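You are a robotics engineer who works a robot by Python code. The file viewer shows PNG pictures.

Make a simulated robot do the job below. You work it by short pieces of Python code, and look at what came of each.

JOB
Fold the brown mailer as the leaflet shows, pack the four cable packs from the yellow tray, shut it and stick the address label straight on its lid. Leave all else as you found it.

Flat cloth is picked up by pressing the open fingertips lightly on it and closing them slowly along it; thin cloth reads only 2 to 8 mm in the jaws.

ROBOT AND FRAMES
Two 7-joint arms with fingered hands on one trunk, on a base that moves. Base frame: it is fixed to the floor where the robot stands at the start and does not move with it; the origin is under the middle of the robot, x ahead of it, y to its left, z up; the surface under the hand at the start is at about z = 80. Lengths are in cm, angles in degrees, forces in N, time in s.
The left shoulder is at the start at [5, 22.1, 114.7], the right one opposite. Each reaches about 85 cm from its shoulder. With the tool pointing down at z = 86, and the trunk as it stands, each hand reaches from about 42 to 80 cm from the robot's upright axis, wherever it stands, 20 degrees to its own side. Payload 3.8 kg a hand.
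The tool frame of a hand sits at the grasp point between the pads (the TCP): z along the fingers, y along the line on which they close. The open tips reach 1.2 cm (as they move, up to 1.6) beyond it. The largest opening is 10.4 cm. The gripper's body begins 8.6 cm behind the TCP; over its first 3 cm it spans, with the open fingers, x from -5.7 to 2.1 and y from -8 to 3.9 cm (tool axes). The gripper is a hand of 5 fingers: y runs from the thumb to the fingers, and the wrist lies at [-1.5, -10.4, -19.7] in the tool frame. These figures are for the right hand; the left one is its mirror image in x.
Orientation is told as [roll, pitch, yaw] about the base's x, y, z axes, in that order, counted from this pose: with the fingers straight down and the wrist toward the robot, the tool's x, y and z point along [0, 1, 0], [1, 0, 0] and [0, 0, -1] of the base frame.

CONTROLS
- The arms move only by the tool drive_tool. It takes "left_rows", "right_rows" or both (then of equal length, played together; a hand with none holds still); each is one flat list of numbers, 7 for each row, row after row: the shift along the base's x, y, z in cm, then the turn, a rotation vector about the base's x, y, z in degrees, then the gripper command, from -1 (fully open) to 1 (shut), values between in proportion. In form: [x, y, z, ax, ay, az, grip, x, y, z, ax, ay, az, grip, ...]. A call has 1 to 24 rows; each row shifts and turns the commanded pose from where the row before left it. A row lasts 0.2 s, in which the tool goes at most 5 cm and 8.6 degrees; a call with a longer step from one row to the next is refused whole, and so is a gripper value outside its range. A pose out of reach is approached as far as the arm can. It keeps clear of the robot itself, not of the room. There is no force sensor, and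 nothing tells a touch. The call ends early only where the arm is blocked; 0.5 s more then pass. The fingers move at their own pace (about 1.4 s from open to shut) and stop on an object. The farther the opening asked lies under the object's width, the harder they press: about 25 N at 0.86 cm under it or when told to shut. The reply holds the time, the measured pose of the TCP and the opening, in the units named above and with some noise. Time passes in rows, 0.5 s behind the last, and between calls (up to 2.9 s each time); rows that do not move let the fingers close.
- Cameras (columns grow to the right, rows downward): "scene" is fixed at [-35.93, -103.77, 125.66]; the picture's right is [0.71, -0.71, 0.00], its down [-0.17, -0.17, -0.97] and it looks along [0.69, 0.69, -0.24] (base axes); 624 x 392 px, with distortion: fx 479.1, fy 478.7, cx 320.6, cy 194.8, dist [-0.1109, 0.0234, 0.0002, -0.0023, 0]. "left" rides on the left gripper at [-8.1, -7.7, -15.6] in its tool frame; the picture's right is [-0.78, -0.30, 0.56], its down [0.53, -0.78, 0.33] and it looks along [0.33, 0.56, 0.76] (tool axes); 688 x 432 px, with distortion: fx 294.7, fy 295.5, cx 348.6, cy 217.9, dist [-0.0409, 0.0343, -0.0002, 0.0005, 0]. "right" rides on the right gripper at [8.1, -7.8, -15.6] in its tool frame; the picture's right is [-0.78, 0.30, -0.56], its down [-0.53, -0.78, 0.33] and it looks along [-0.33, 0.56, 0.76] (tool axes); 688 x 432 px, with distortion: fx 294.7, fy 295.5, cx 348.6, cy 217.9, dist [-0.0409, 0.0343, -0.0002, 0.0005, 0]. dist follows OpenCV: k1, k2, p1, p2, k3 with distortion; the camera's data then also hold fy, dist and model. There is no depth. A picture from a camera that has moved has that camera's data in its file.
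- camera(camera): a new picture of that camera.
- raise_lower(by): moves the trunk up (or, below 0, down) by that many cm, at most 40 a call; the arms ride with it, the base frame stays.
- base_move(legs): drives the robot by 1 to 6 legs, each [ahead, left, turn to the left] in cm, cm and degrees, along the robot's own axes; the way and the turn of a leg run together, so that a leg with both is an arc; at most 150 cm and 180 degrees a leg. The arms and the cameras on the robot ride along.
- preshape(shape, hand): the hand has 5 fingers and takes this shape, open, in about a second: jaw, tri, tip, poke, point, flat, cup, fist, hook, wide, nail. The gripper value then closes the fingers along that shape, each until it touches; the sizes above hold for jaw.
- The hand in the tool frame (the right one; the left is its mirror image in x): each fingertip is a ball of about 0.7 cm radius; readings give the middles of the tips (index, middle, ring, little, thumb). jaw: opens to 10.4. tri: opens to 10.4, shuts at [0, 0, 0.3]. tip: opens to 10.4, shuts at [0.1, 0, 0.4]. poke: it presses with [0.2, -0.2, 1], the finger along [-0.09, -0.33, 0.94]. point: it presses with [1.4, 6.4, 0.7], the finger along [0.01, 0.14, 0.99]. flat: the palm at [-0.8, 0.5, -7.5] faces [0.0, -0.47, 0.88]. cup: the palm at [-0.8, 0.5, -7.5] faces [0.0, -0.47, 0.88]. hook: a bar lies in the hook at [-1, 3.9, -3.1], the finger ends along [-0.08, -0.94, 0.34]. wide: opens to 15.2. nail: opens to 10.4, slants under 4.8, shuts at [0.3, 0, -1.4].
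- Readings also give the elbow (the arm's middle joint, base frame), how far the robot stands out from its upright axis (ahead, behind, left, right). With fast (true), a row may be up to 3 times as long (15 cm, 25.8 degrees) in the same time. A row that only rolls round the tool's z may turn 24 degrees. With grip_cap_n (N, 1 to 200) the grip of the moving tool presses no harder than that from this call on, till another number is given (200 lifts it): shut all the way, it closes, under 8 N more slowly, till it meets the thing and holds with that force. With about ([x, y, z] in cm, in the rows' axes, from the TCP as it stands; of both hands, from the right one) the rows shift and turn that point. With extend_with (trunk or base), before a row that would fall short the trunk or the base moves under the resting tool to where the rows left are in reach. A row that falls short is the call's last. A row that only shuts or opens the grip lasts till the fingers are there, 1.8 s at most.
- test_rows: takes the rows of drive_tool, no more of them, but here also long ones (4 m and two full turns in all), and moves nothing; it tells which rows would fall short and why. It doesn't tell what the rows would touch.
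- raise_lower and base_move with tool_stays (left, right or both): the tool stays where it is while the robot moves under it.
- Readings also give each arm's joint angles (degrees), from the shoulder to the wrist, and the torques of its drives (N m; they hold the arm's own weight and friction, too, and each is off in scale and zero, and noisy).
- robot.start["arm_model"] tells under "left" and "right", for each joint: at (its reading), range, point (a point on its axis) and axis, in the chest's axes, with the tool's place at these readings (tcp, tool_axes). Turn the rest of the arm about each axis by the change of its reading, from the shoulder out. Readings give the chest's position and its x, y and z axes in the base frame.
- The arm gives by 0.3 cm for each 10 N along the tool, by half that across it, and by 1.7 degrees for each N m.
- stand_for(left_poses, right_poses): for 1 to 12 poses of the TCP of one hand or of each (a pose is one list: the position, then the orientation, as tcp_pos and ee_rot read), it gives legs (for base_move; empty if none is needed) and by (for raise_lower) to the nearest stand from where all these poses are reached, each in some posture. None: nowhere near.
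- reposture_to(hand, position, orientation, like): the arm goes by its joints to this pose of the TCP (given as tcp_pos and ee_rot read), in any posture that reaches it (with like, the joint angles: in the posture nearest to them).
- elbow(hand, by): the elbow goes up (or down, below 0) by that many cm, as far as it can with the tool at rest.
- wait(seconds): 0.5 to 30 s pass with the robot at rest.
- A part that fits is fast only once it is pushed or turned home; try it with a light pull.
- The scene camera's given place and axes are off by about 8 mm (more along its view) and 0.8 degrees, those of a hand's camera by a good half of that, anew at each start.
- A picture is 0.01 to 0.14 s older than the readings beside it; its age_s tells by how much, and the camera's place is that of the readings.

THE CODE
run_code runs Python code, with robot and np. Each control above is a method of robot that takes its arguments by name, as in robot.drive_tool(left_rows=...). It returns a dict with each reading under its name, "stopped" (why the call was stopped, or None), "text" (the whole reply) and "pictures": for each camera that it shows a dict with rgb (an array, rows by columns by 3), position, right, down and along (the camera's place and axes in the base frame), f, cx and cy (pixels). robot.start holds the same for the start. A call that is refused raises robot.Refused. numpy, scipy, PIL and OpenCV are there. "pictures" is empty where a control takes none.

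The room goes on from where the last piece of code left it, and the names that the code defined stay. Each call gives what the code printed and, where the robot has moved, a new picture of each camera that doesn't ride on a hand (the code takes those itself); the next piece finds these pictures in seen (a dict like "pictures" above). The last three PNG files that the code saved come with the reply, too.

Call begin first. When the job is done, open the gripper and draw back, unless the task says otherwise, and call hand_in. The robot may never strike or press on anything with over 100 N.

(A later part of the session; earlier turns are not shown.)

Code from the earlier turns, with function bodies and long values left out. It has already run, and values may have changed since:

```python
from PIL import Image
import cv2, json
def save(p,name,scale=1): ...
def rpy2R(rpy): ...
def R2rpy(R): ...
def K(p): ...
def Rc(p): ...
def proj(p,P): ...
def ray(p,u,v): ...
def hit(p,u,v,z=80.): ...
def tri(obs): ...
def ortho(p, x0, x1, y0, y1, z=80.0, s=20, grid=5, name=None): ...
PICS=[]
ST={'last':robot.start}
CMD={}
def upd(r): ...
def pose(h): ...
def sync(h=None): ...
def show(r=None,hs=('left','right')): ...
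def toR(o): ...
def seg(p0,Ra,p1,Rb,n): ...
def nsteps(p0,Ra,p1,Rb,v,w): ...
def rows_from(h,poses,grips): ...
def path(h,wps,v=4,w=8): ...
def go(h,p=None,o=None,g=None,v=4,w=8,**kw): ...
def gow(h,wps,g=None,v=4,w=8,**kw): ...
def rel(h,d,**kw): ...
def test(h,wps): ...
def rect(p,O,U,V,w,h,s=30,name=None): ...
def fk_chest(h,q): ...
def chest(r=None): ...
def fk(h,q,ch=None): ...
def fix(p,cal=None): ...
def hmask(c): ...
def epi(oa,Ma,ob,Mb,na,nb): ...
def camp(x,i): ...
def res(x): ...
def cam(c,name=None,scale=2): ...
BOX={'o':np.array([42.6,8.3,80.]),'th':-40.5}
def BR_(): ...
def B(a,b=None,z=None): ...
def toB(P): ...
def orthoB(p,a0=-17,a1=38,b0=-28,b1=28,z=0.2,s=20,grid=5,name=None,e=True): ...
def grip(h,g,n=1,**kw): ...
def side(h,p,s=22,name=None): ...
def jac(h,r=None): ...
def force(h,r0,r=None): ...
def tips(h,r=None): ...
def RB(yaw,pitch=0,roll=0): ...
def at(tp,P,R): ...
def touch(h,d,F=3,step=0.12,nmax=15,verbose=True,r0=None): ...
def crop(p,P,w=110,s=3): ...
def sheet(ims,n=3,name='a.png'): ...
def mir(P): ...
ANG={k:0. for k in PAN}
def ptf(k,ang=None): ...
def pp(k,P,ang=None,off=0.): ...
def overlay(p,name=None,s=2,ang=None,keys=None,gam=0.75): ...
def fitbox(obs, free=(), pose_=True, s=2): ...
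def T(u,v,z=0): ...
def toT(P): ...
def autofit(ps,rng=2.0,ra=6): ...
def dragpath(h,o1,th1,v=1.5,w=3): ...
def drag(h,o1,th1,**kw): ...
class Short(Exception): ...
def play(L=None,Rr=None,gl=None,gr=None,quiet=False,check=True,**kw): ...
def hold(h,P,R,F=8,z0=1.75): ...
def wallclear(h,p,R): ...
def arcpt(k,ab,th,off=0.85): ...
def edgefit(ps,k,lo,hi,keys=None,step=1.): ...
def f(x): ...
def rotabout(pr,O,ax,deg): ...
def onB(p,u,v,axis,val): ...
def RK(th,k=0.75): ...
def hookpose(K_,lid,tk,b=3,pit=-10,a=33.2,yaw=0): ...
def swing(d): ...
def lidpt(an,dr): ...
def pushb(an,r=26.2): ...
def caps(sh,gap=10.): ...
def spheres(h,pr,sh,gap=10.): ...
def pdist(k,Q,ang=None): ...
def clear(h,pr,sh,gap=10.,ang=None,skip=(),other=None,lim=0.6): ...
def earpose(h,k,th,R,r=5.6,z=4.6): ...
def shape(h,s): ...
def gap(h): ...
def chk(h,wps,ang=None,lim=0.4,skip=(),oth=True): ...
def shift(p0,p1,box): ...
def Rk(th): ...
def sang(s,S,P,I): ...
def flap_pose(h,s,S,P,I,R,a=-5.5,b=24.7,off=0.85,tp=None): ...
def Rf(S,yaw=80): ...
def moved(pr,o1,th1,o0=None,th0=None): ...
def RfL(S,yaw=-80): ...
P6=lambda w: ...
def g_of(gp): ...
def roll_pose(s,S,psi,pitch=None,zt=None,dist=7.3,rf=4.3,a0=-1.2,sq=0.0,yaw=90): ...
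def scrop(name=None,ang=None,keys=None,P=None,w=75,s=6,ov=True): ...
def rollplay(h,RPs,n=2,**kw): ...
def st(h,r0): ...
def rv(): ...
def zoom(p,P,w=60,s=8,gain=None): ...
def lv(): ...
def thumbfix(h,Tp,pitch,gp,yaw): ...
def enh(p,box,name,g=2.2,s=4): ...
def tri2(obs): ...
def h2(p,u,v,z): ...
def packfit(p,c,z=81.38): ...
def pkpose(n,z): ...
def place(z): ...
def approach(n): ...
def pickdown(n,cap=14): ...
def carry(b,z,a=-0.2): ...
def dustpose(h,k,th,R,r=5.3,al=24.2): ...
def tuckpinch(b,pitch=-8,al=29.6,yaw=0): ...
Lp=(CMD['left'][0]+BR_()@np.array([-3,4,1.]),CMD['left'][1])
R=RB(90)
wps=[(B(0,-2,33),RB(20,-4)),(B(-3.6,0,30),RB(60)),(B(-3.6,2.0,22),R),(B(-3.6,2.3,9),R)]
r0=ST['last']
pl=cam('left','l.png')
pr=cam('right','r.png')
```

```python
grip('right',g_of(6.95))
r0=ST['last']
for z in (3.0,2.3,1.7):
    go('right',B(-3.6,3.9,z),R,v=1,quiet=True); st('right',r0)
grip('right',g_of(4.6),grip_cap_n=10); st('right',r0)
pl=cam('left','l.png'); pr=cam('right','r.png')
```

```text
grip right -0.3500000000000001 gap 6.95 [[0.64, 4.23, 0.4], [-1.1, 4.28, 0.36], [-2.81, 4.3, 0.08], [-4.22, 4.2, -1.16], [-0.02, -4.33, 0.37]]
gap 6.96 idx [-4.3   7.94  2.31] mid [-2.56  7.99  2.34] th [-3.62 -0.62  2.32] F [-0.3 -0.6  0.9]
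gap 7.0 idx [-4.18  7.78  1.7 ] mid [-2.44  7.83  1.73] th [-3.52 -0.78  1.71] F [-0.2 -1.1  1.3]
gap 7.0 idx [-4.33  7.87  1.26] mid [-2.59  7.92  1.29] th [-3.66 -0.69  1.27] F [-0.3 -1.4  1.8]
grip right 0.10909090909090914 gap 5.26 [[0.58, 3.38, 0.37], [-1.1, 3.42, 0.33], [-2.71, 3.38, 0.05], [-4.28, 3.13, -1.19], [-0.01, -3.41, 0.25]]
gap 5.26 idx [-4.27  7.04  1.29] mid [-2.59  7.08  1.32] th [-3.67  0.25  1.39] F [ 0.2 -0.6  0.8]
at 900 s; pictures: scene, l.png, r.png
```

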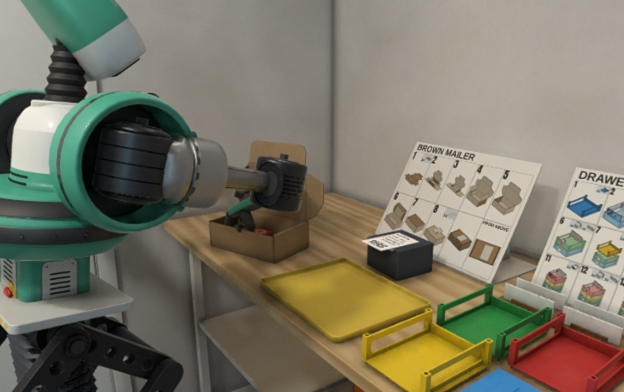

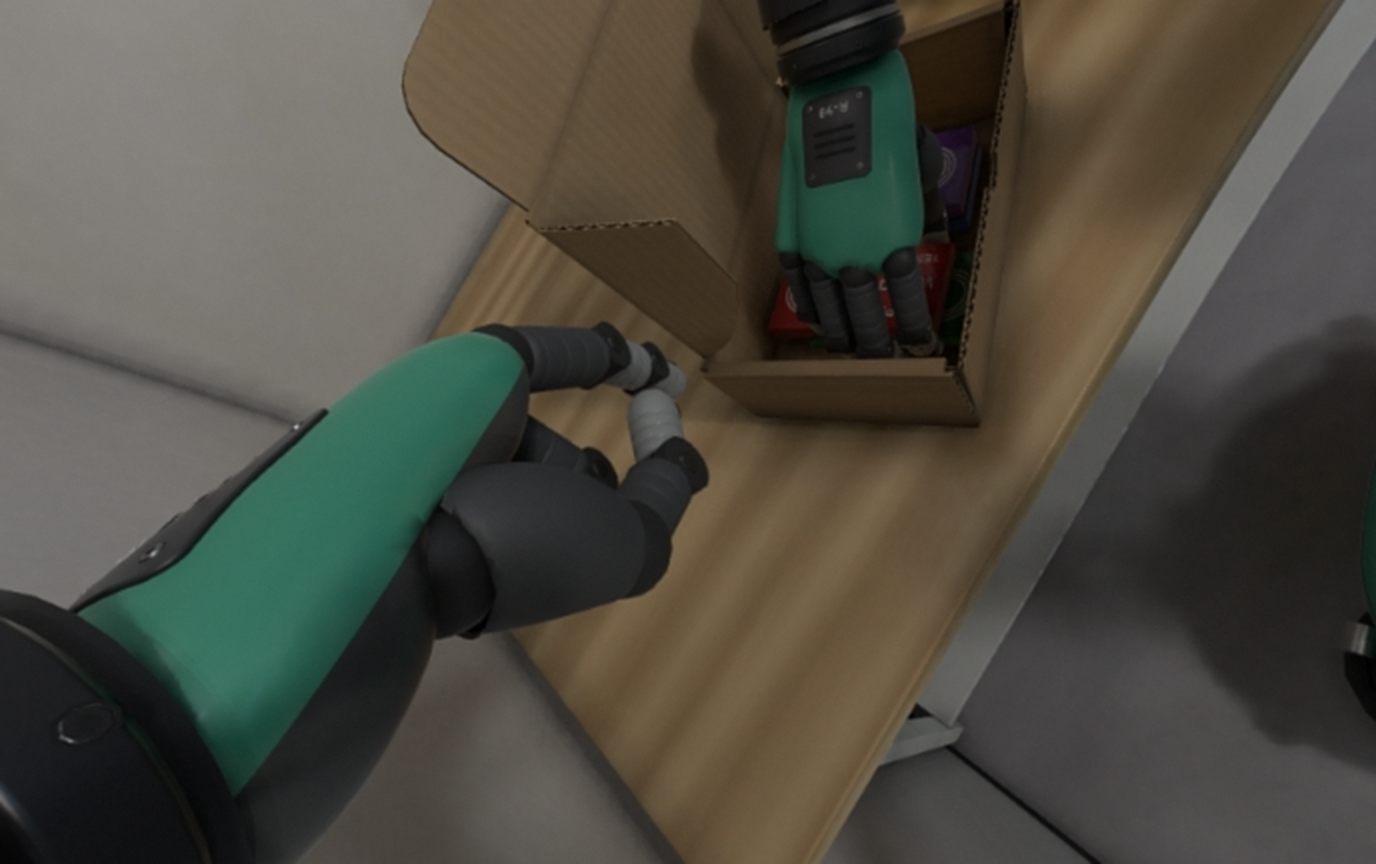

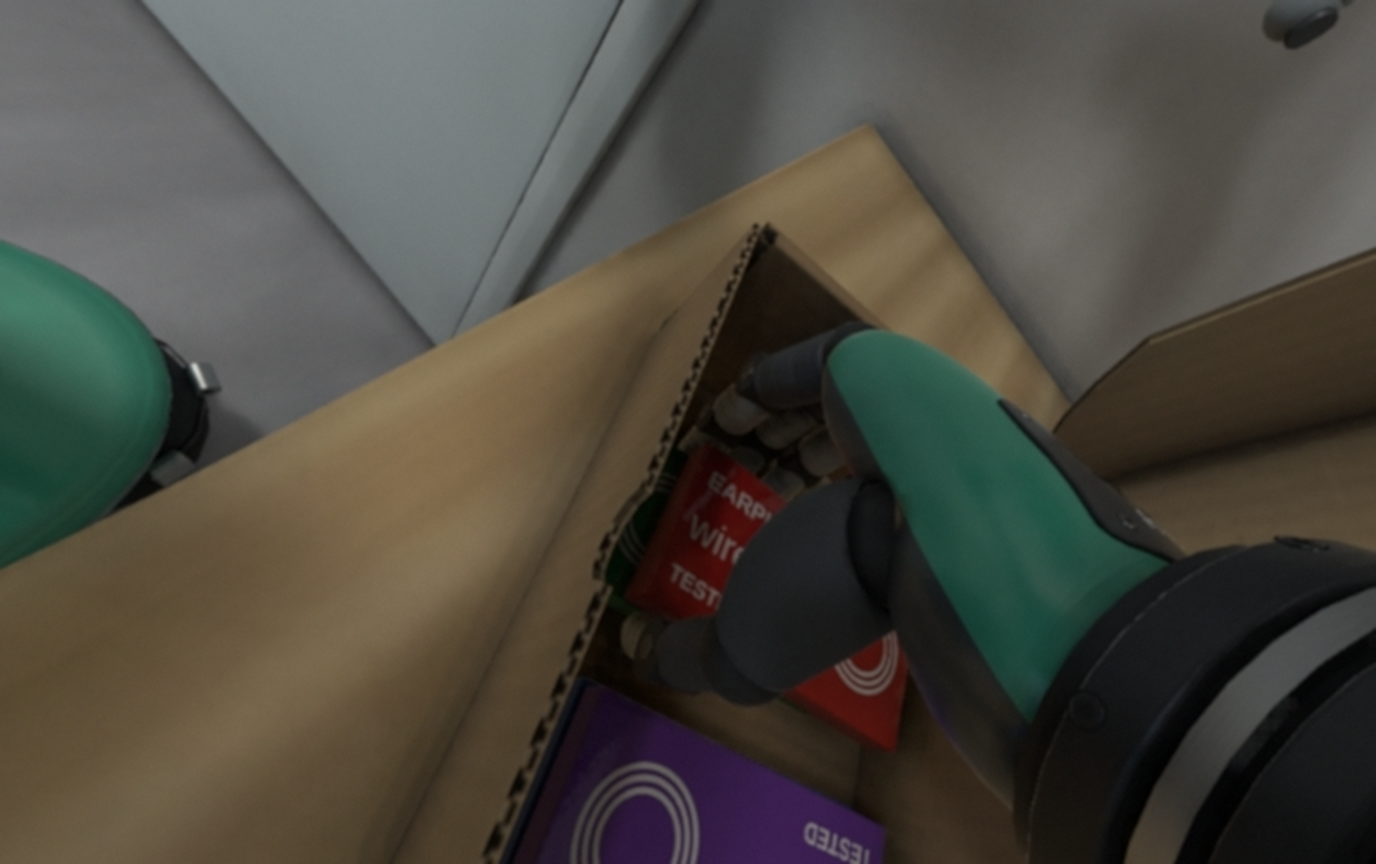

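```python
go('right',B(-2.7,3.9,1.7),R,v=0.4,quiet=True); st('right',r0)
pl=cam('left'); Image.fromarray(enh(cv2.resize(pl['rgb'][40:230,330:540],None,fx=5,fy=5,interpolation=cv2.INTER_CUBIC))).save('l.png'); pr=cam('right','r.png')
```

```text
gap 5.24 idx [-3.48  7.13  1.35] mid [-1.8   7.17  1.39] th [-2.96  0.38  1.39] F [-0.  -0.6 -0.3]
Traceback (most recent call last):
  File "code155", line 2, in <module>
    pl=cam('left'); Image.fromarray(enh(cv2.resize(pl['rgb'][40:230,330:540],None,fx=5,fy=5,interpolation=cv2.INTER_CUBIC))).save('l.png'); pr=cam('right','r.png')
                                    ~~~^^^^^^^^^^^^^^^^^^^^^^^^^^^^^^^^^^^^^^^^^^^^^^^^^^^^^^^^^^^^^^^^^^^^^^^^^^^^^^^^^^^^
TypeError: enh() missing 2 required positional arguments: 'box' and 'name'
at 901 s; pictures: scene
```

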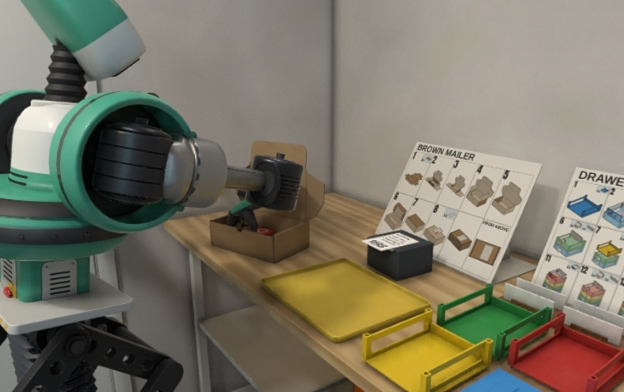

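```python
def br(p,box,name,s=5,gam=0.55):
    x0,y0,x1,y1=[int(v/2) for v in box]
    im=cv2.resize(p['rgb'][y0:y1,x0:x1],None,fx=s,fy=s,interpolation=cv2.INTER_CUBIC); im=(255*(im/255.)**gam).astype(np.uint8); Image.fromarray(im).save(name)
pl=cam('left'); br(pl,(660,80,1080,460),'l.png'); pr=cam('right'); br(pr,(460,200,1000,860),'r.png',3)
```

```text
at 901 s; pictures: l.png, r.png
```

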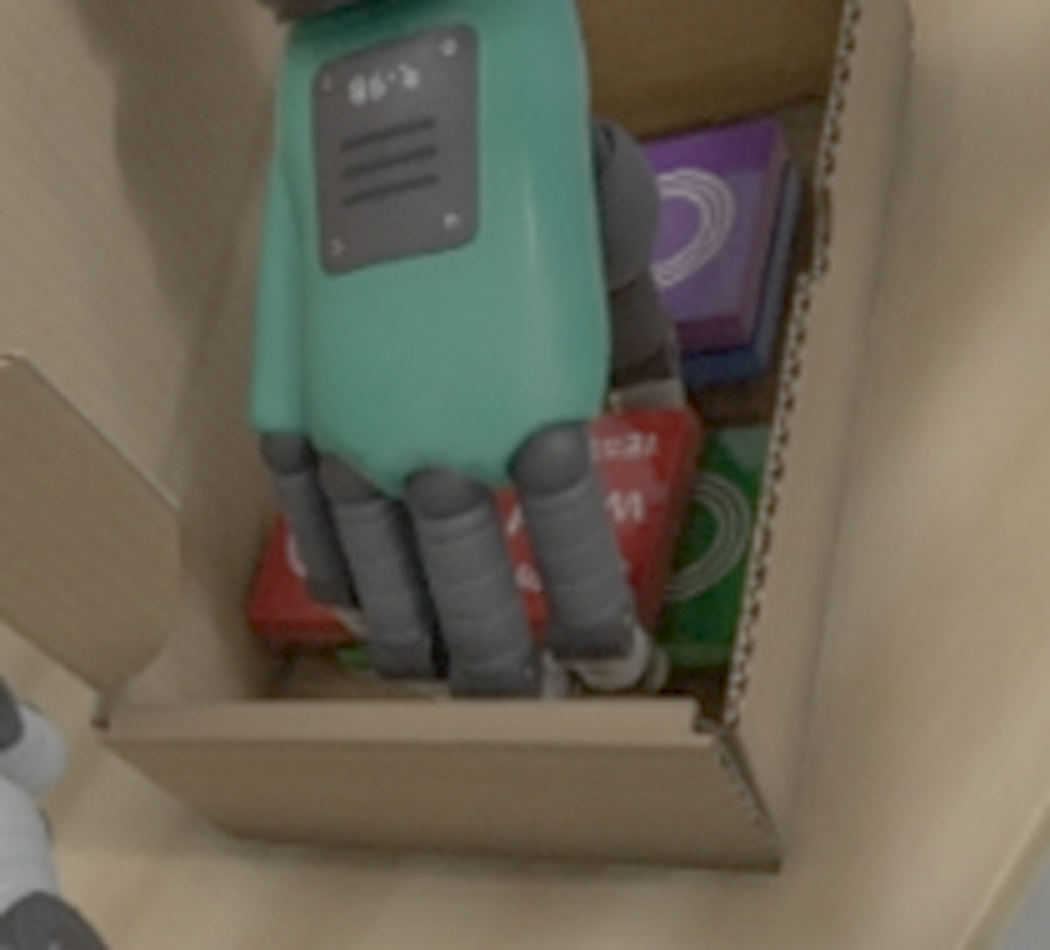

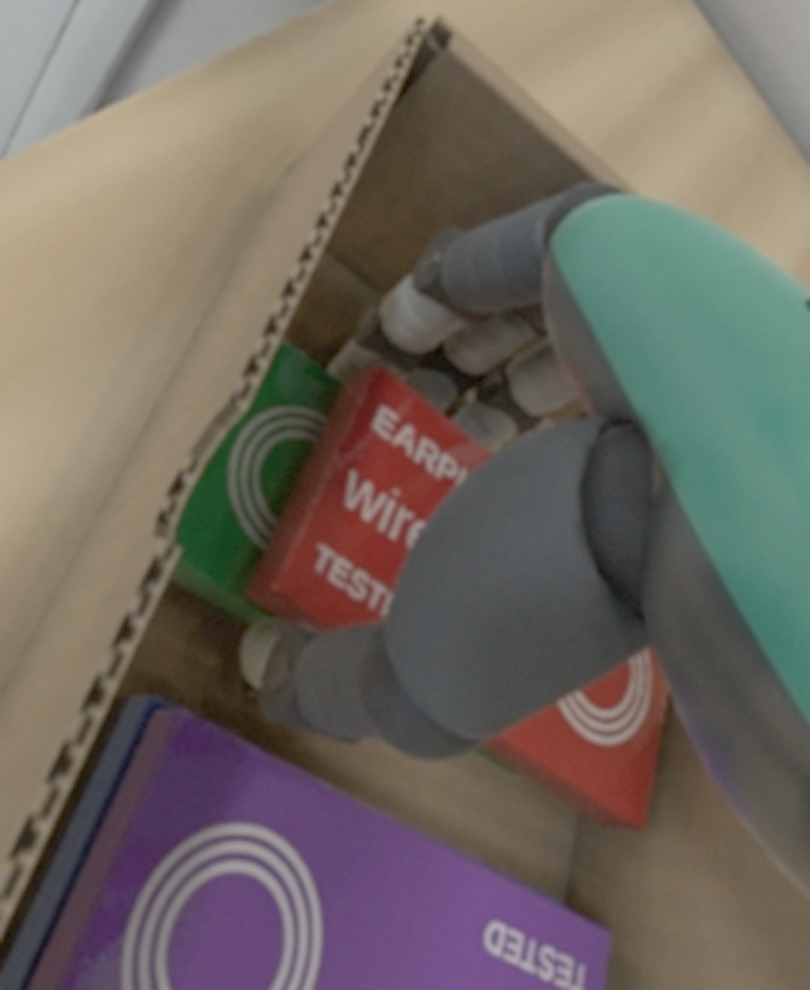

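```python
Ls=[p for p in PICS[-12:] if p['cam']=='left']
print([p['rd']['time'] for p in Ls])
def crop(p,box,s=6,gam=0.5):
    x0,y0,x1,y1=[int(v/2) for v in box]
    im=cv2.resize(p['rgb'][y0:y1,x0:x1],None,fx=s,fy=s,interpolation=cv2.INTER_CUBIC); return (255*(im/255.)**gam).astype(np.uint8)
ims=[crop(p,(740,220,1000,380)) for p in (Ls[-5],Ls[-3],Ls[-1])]
Image.fromarray(np.vstack(ims)).save('l.png')
```

```text
[888.2, 894.9, 896.1, 899.8, 900.7, 900.7]
at 901 s; pictures: l.png
```

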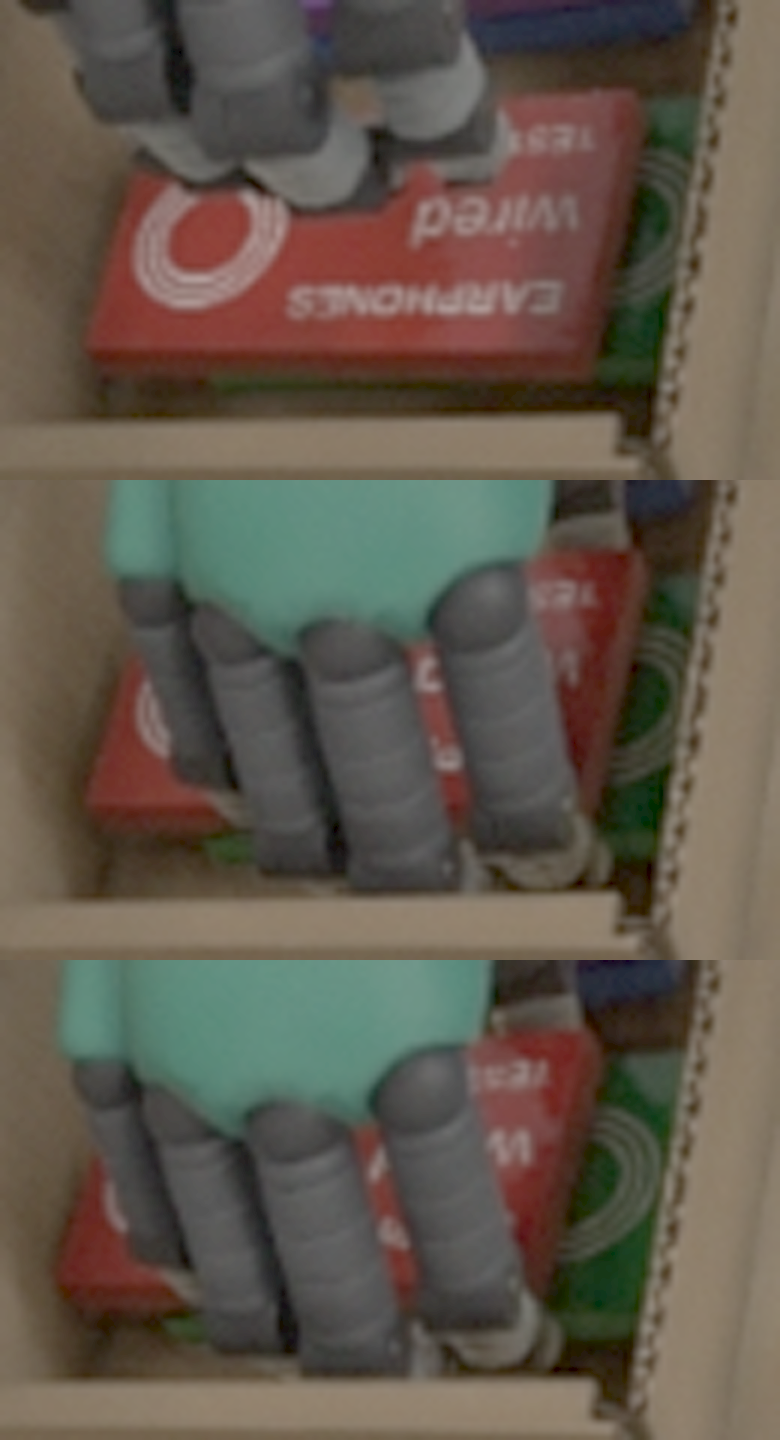

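```python
grip('right',g_of(6.95))
BOX['o']=B(0.35,0,0); ANG['DL']=97
for w in [(B(-1.3,3.8,2.6),R),(B(-1.8,3.8,2.6),R)]: print(clear('right',w,'jaw',6.9,lim=1.2))
r0=ST['last']
gow('right',[(B(-3.05,3.9,2.6),R),(B(-1.5,3.9,2.6),R)],v=1,quiet=True); st('right',r0)
grip('right',g_of(4.6),grip_cap_n=8); st('right',r0)
go('right',B(-3.7,3.9,2.6),R,v=0.5,quiet=True); st('right',r0)
grip('right',g_of(6.95))
pl=cam('left'); Image.fromarray(np.vstack([crop(Ls[-1],(740,220,1000,380)),crop(pl,(740,220,1000,380))])).save('l.png'); pr=cam('right'); br(pr,(460,200,1000,860),'r.png',3)
```

```text
grip right -0.3500000000000001 gap 6.94 [[0.58, 4.24, 0.41], [-1.17, 4.29, 0.34], [-2.72, 4.28, 0.0], [-4.21, 4.32, -1.28], [-0.01, -4.34, 0.31]]
{'idx/base': 1.1, 'fing/base': 1.1, 'idx/eFL': 0.8, 'fing/eFL': 1.0, 'fing/eKL': 0.6, 'idx/SL': 1.0, 'fing/SL': 1.0, 'idx/PL': 0.7, 'fing/PL': 0.4, 'idx/IL': 0.4, 'fing/IL': 0.4, 'fing/DL': 0.9}
{'idx/base': 1.1, 'fing/base': 1.1, 'idx/eFL': 0.8, 'fing/eFL': 0.8, 'fing/eKL': 0.6, 'idx/SL': 1.0, 'fing/SL': 1.0, 'idx/PL': 0.7, 'fing/PL': 0.4, 'idx/IL': 0.4, 'fing/IL': 0.4, 'fing/DL': 1.1}
gap 7.02 idx [-2.11  7.85  2.17] mid [-0.36  7.9   2.23] th [-1.5  -0.73  2.23] F [-0.   0.6 -0.6]
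grip right 0.10909090909090914 gap 5.36 [[0.62, 3.51, 0.46], [-1.09, 3.42, 0.4], [-2.67, 3.34, -0.04], [-4.21, 3.21, -1.2], [-0.03, -3.37, 0.31]]
gap 5.36 idx [-2.13  7.07  2.11] mid [-0.42  6.99  2.16] th [-1.47  0.19  2.24] F [ 0.3  0.4 -0.4]
gap 5.31 idx [-4.27  6.9   2.07] mid [-2.56  6.81  2.12] th [-3.62  0.02  2.2 ] F [ 0.1  0.5 -0.5]
grip right -0.3500000000000001 gap 7.2 [[0.65, 4.25, 0.38], [-1.05, 4.21, 0.37], [-2.78, 4.26, 0.01], [-4.22, 4.23, -1.22], [-0.11, -4.25, 0.3]]
at 907 s; pictures: scene, l.png, r.png
```

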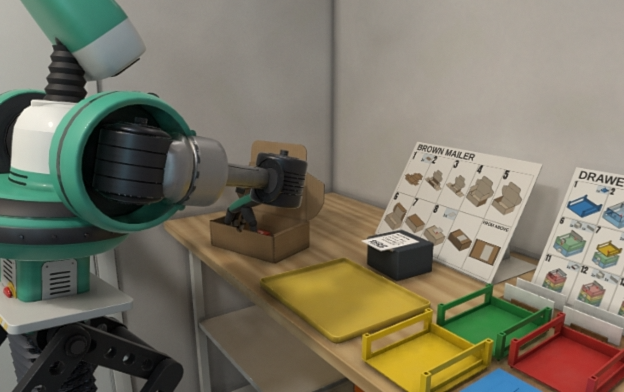

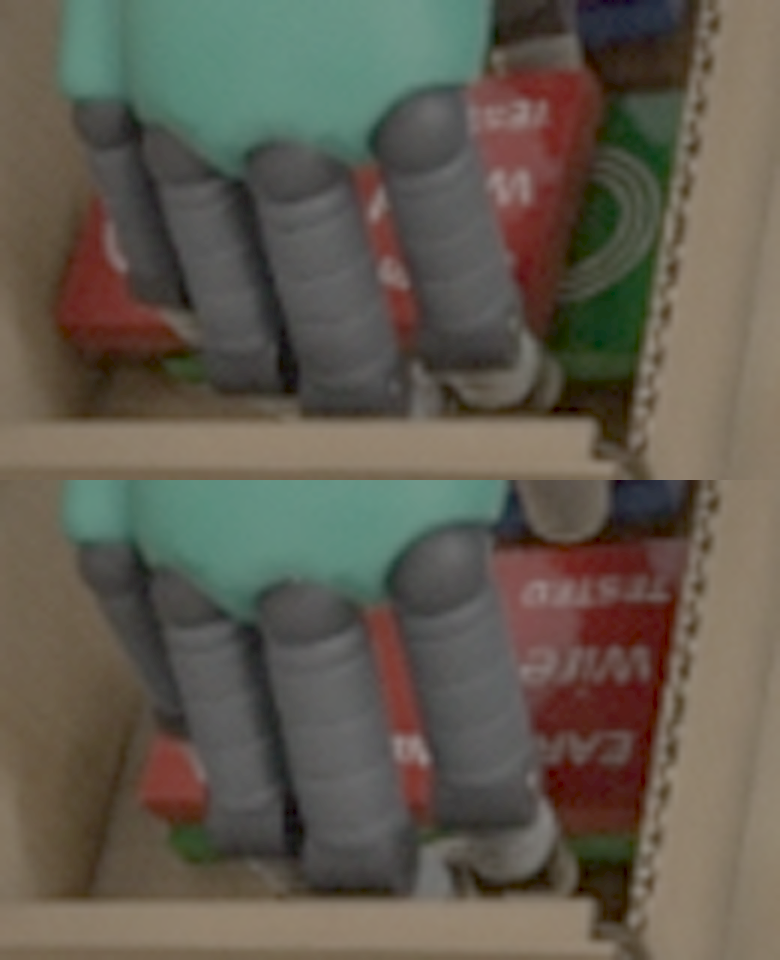

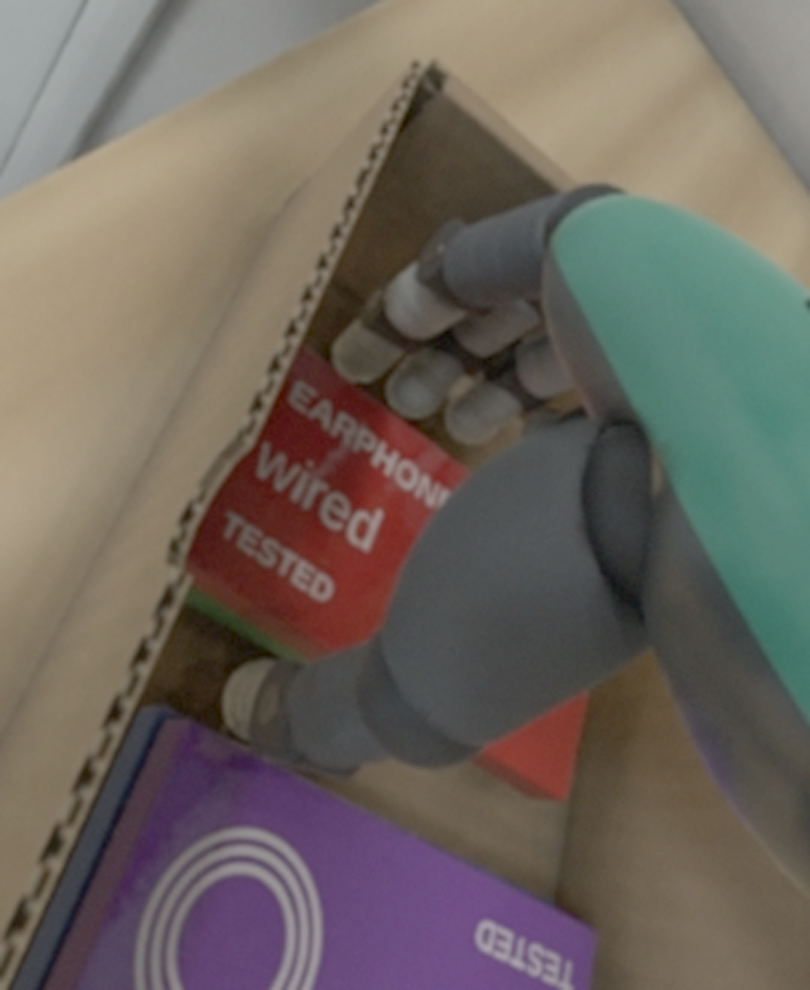

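```python
go('right',B(-3.7,3.85,1.7),R,v=1,quiet=True); st('right',r0)
grip('right',g_of(4.6),grip_cap_n=10); st('right',r0)
go('right',B(-2.0,3.85,1.7),R,v=0.5,quiet=True); st('right',r0)
grip('right',g_of(6.7))
gow('right',[(B(-2.2,3.85,3.9),R),(B(-3.4,3.0,6),R),(B(-3.6,2.3,9),R),(B(-3.6,1.0,14),R)],v=2,quiet=True)
pl=cam('left'); br(pl,(660,80,1080,460),'l.png'); pr=cam('right'); overlay(pr,'r.png',keys=['base','F','K','DL','SL','SR'])
```

```text
gap 7.2 idx [-4.32  7.77  1.28] mid [-2.62  7.73  1.28] th [-3.55 -0.73  1.34] F [-0.4  0.3  0.5]
grip right 0.10909090909090914 gap 5.11 [[0.67, 3.3, 0.4], [-1.07, 3.27, 0.34], [-2.82, 3.28, -0.02], [-4.17, 3.02, -1.28], [0.13, -3.51, 0.28]]
gap 5.11 idx [-4.33  6.82  1.21] mid [-2.59  6.8   1.26] th [-3.78  0.01  1.31] F [-0.1  0.6 -0.6]
gap 5.12 idx [-2.66  6.88  1.11] mid [-0.86  6.74  1.11] th [-2.11  0.07  1.21] F [-0.6  0.4  0.1]
grip right -0.30000000000000004 gap 6.84 [[0.56, 4.1, 0.41], [-1.12, 4.11, 0.38], [-2.88, 4.11, 0.05], [-4.19, 4.29, -1.26], [0.11, -4.16, 0.29]]
at 914 s; pictures: scene, l.png, r.png
```

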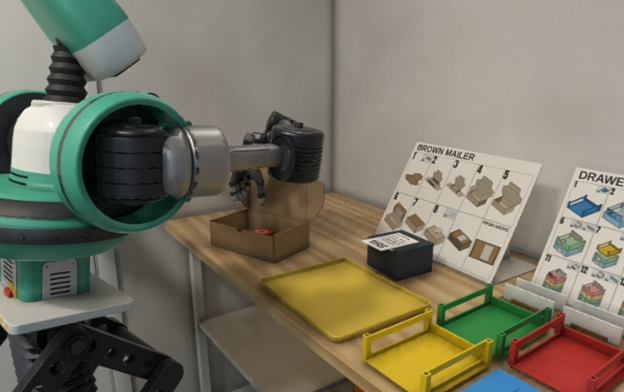

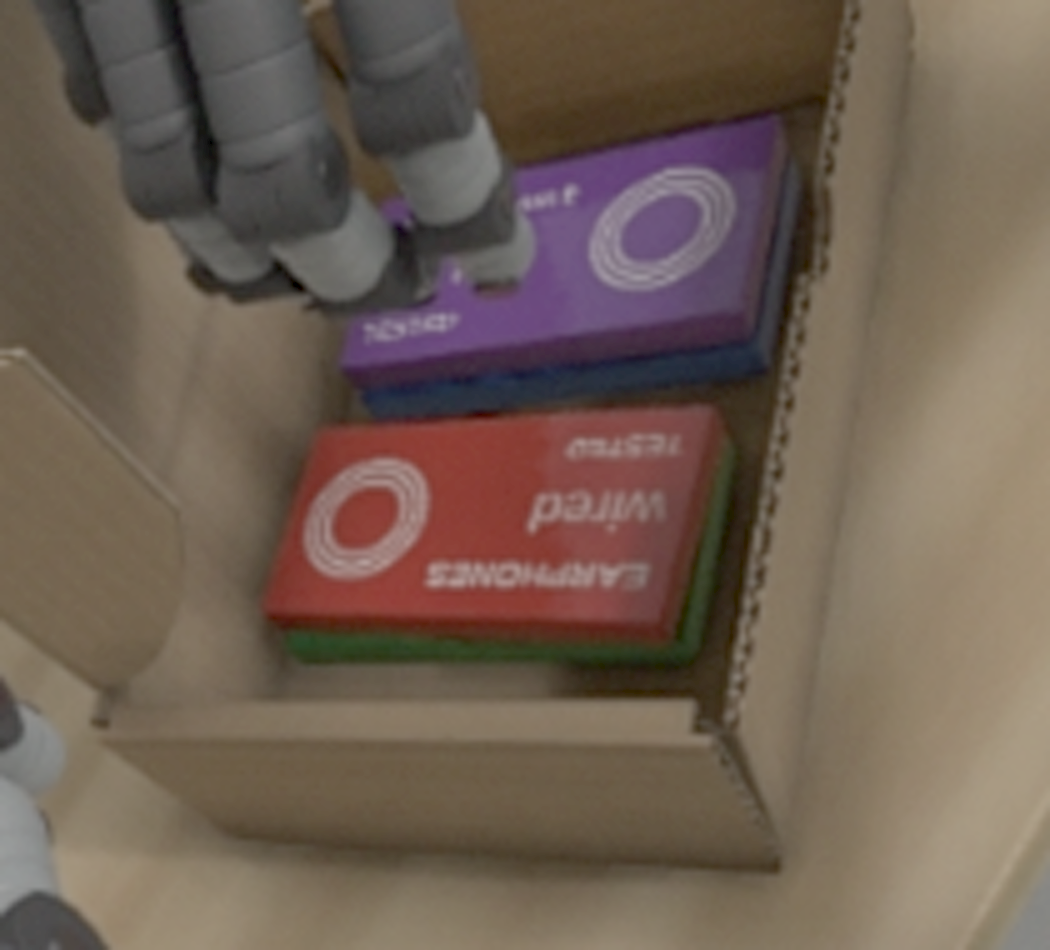

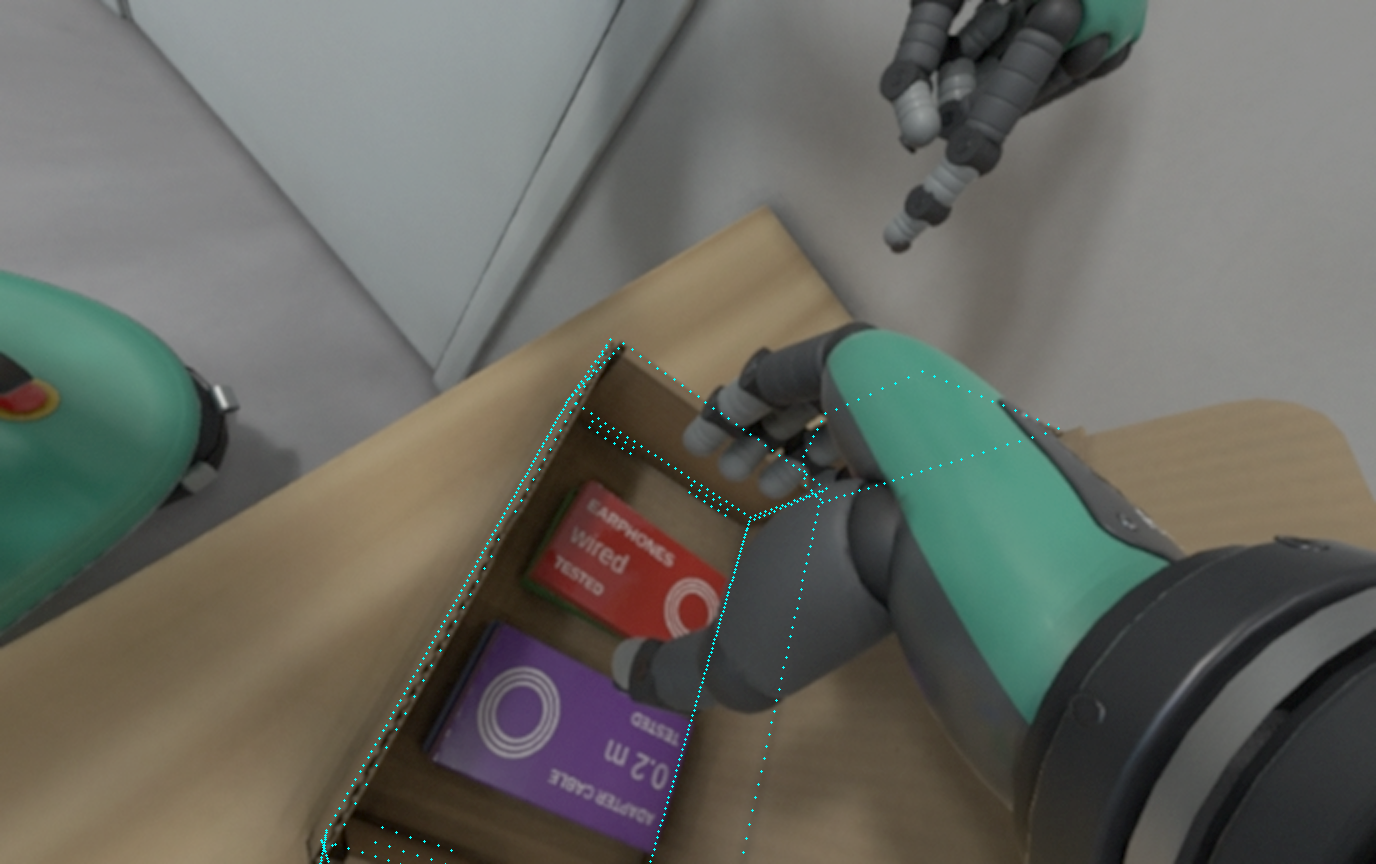

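```python
Rw=RB(52)
p0,_=dustpose('right','DR',-14,Rw)
print(toB(p0))
wps=[(B(-4,-6,22),RB(80)),(B(-4,-22,24),RB(60))]
chk('right',wps,lim=1.5); print(test('right',wps))
gow('right',wps)
shape('right','point'); grip('right',1.0,grip_cap_n=200)
shape('left','jaw'); grip('left',g_of(4.0))
P,Rh=tuckpinch(3,yaw=-9)
top=P+np.array([0,0,9.])
wl=[(B(-2,16,30),RB(-35)),(B(3,6,32),RB(-15,-4)),(top,Rh),(P,Rh)]
chk('left',wl,lim=1.0); print(test('left',wl))
```

```text
[  6.70889723 -21.04212863  17.08219476]
  clear right {}
every row is in reach
right fingertips at the last pose, as now bent (base frame): [[39.9, -22.2, 103.5], [41.5, -22.8, 103.5], [43.1, -23.3, 103.9], [44.5, -23.5, 105.2], [37.9, -30.3, 103.6]]
t 916.1 stopped None
  right [39.2, -26.3, 103.97] [-0.1, -0.3, 72.0] gap 6.84 err [ 0.06 -0.28 -0.03] q [103.2, 47.4, -80.9, 88.9, 108.9, -68.8, -26.2] elb [13.41, -58.21, 116.2]
grip right 1.0 gap 0.0 [[1.43, 6.23, -0.08], [-0.89, -0.69, -5.66], [-2.47, -1.04, -6.15], [-3.64, -1.14, -6.72], [1.79, 3.21, -2.67]]
grip left 0.21951219512195108 gap 4.04 [[-0.63, 2.6, 0.49], [1.08, 2.8, 0.36], [2.69, 2.79, 0.0], [4.24, 2.95, -1.16], [-0.09, -2.63, 0.16]]
  clear left {}
every row is in reach
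left fingertips at the last pose, as now bent (base frame): [[48.1, 0.6, 102.8], [48.3, 2.3, 102.9], [48.1, 3.9, 103.3], [48.1, 5.4, 104.5], [42.9, 0.9, 102.3]]
at 921 s; pictures: scene
```

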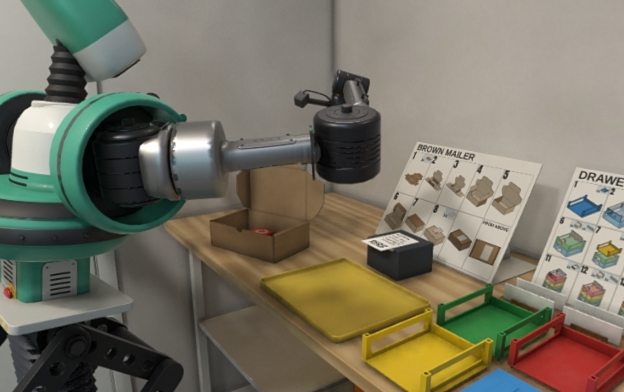

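```python
gow('left',wl[:3])
print(toT(ST['last']['left_elbow']))
pl=cam('left'); overlay(pl,'l.png',keys=['base','F','K','lid','tuck','DL','DR'])
pr=cam('right'); overlay(pr,'r.png',keys=['base','F','K','lid','tuck','DL','DR'])
```

```text
t 923.3 stopped None
  left [45.33, 0.86, 112.06] [0.2, -7.6, 2.5] gap 4.06 err [-0.2  -0.03  0.15] q [84.5, 27.0, -41.3, 87.6, 41.0, -95.0, 33.1] elb [11.59, 17.45, 109.77]
[-14.65958698  15.40988675  29.77      ]
at 923 s; pictures: scene, l.png, r.png
```

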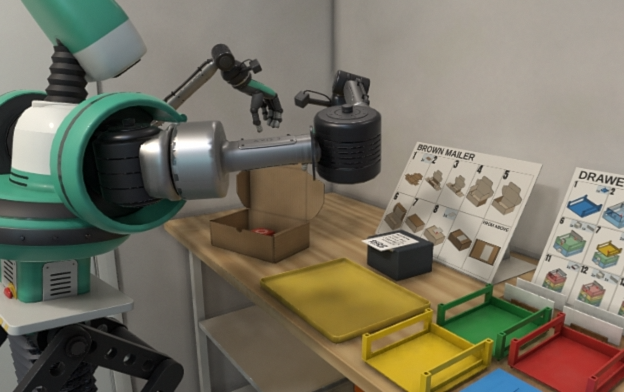

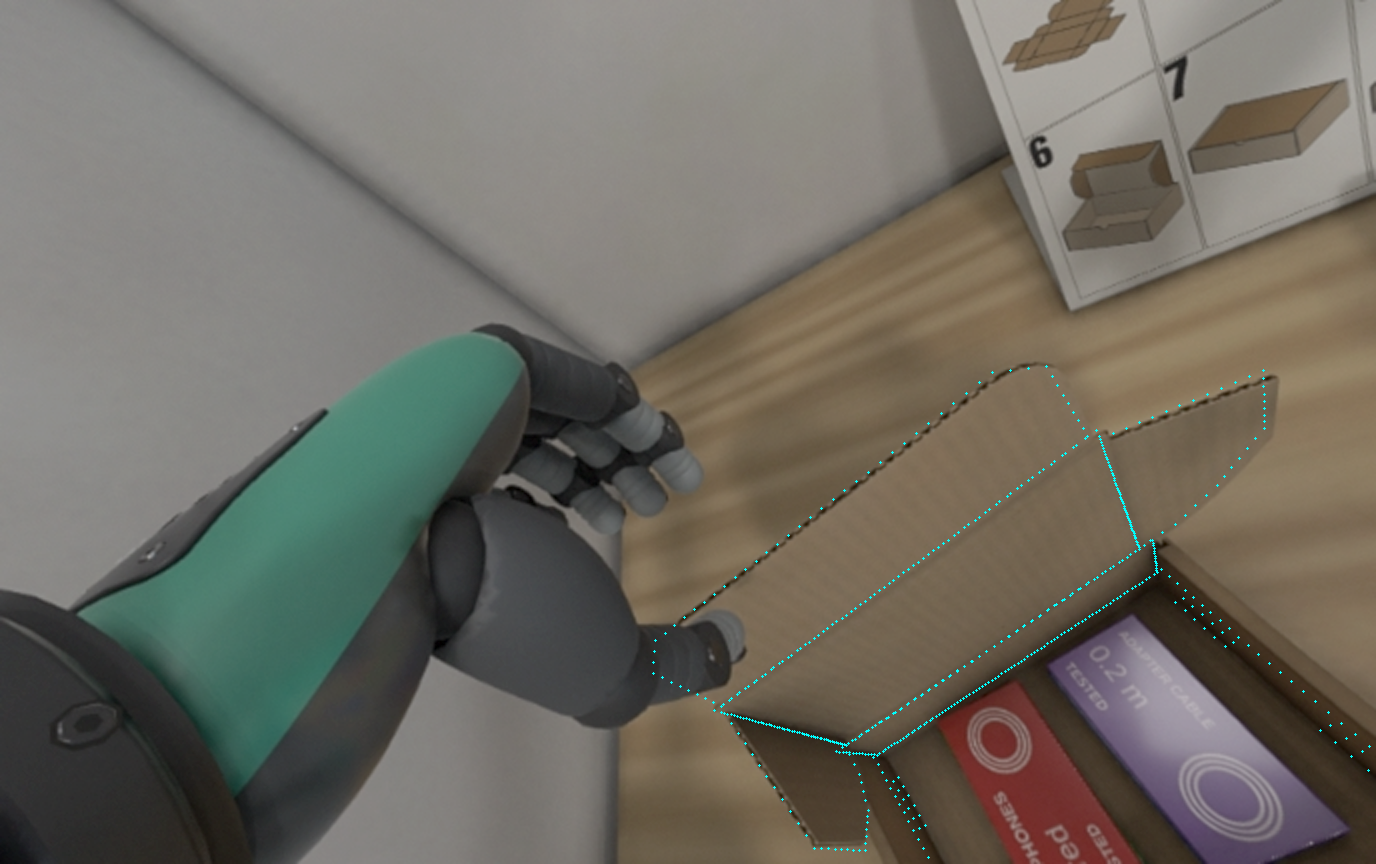

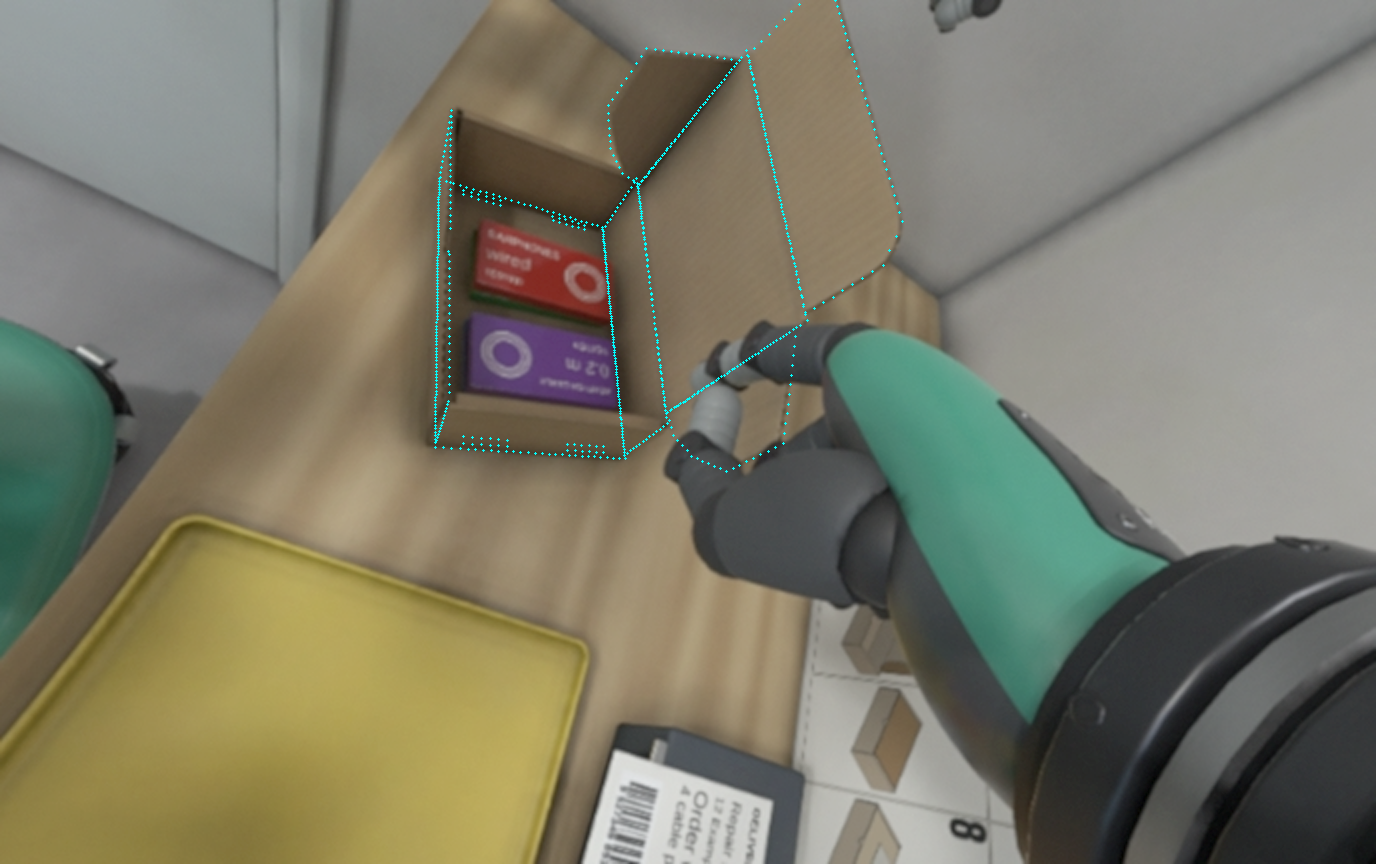

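```python
go('left',P,Rh,v=2.5,quiet=True); r0=ST['last']
grip('left',1.0,grip_cap_n=200); st('left',r0)
touch('left',[0,0,-1],F=10,step=0.15,nmax=8,verbose=False,r0=r0); st('left',r0); rL0=r0
pl=cam('left'); overlay(pl,'l.png',keys=['base','F','K','lid','tuck','DL','DR'])
pr=cam('right'); overlay(pr,'r.png',keys=['base','F','K','lid','tuck','DL','DR'])
```

```text
grip left 1.0 gap 0.0 [[-0.39, 0.66, 0.49], [0.95, 0.31, 0.41], [2.71, -0.06, 0.0], [4.22, -0.06, -1.24], [-0.22, -0.68, 0.2]]
gap 0.0 idx [ 8.43  2.76 22.41] mid [ 8.29  4.14 22.44] th [ 7.11  3.15 22.52] F [-1.3  1.4 -0.7]
gap 0.0 idx [ 8.53  2.57 22.44] mid [ 8.36  4.08 22.39] th [ 7.22  3.17 22.43] F [-1.1  2.3 10.7]
at 931 s; pictures: scene, l.png, r.png
```

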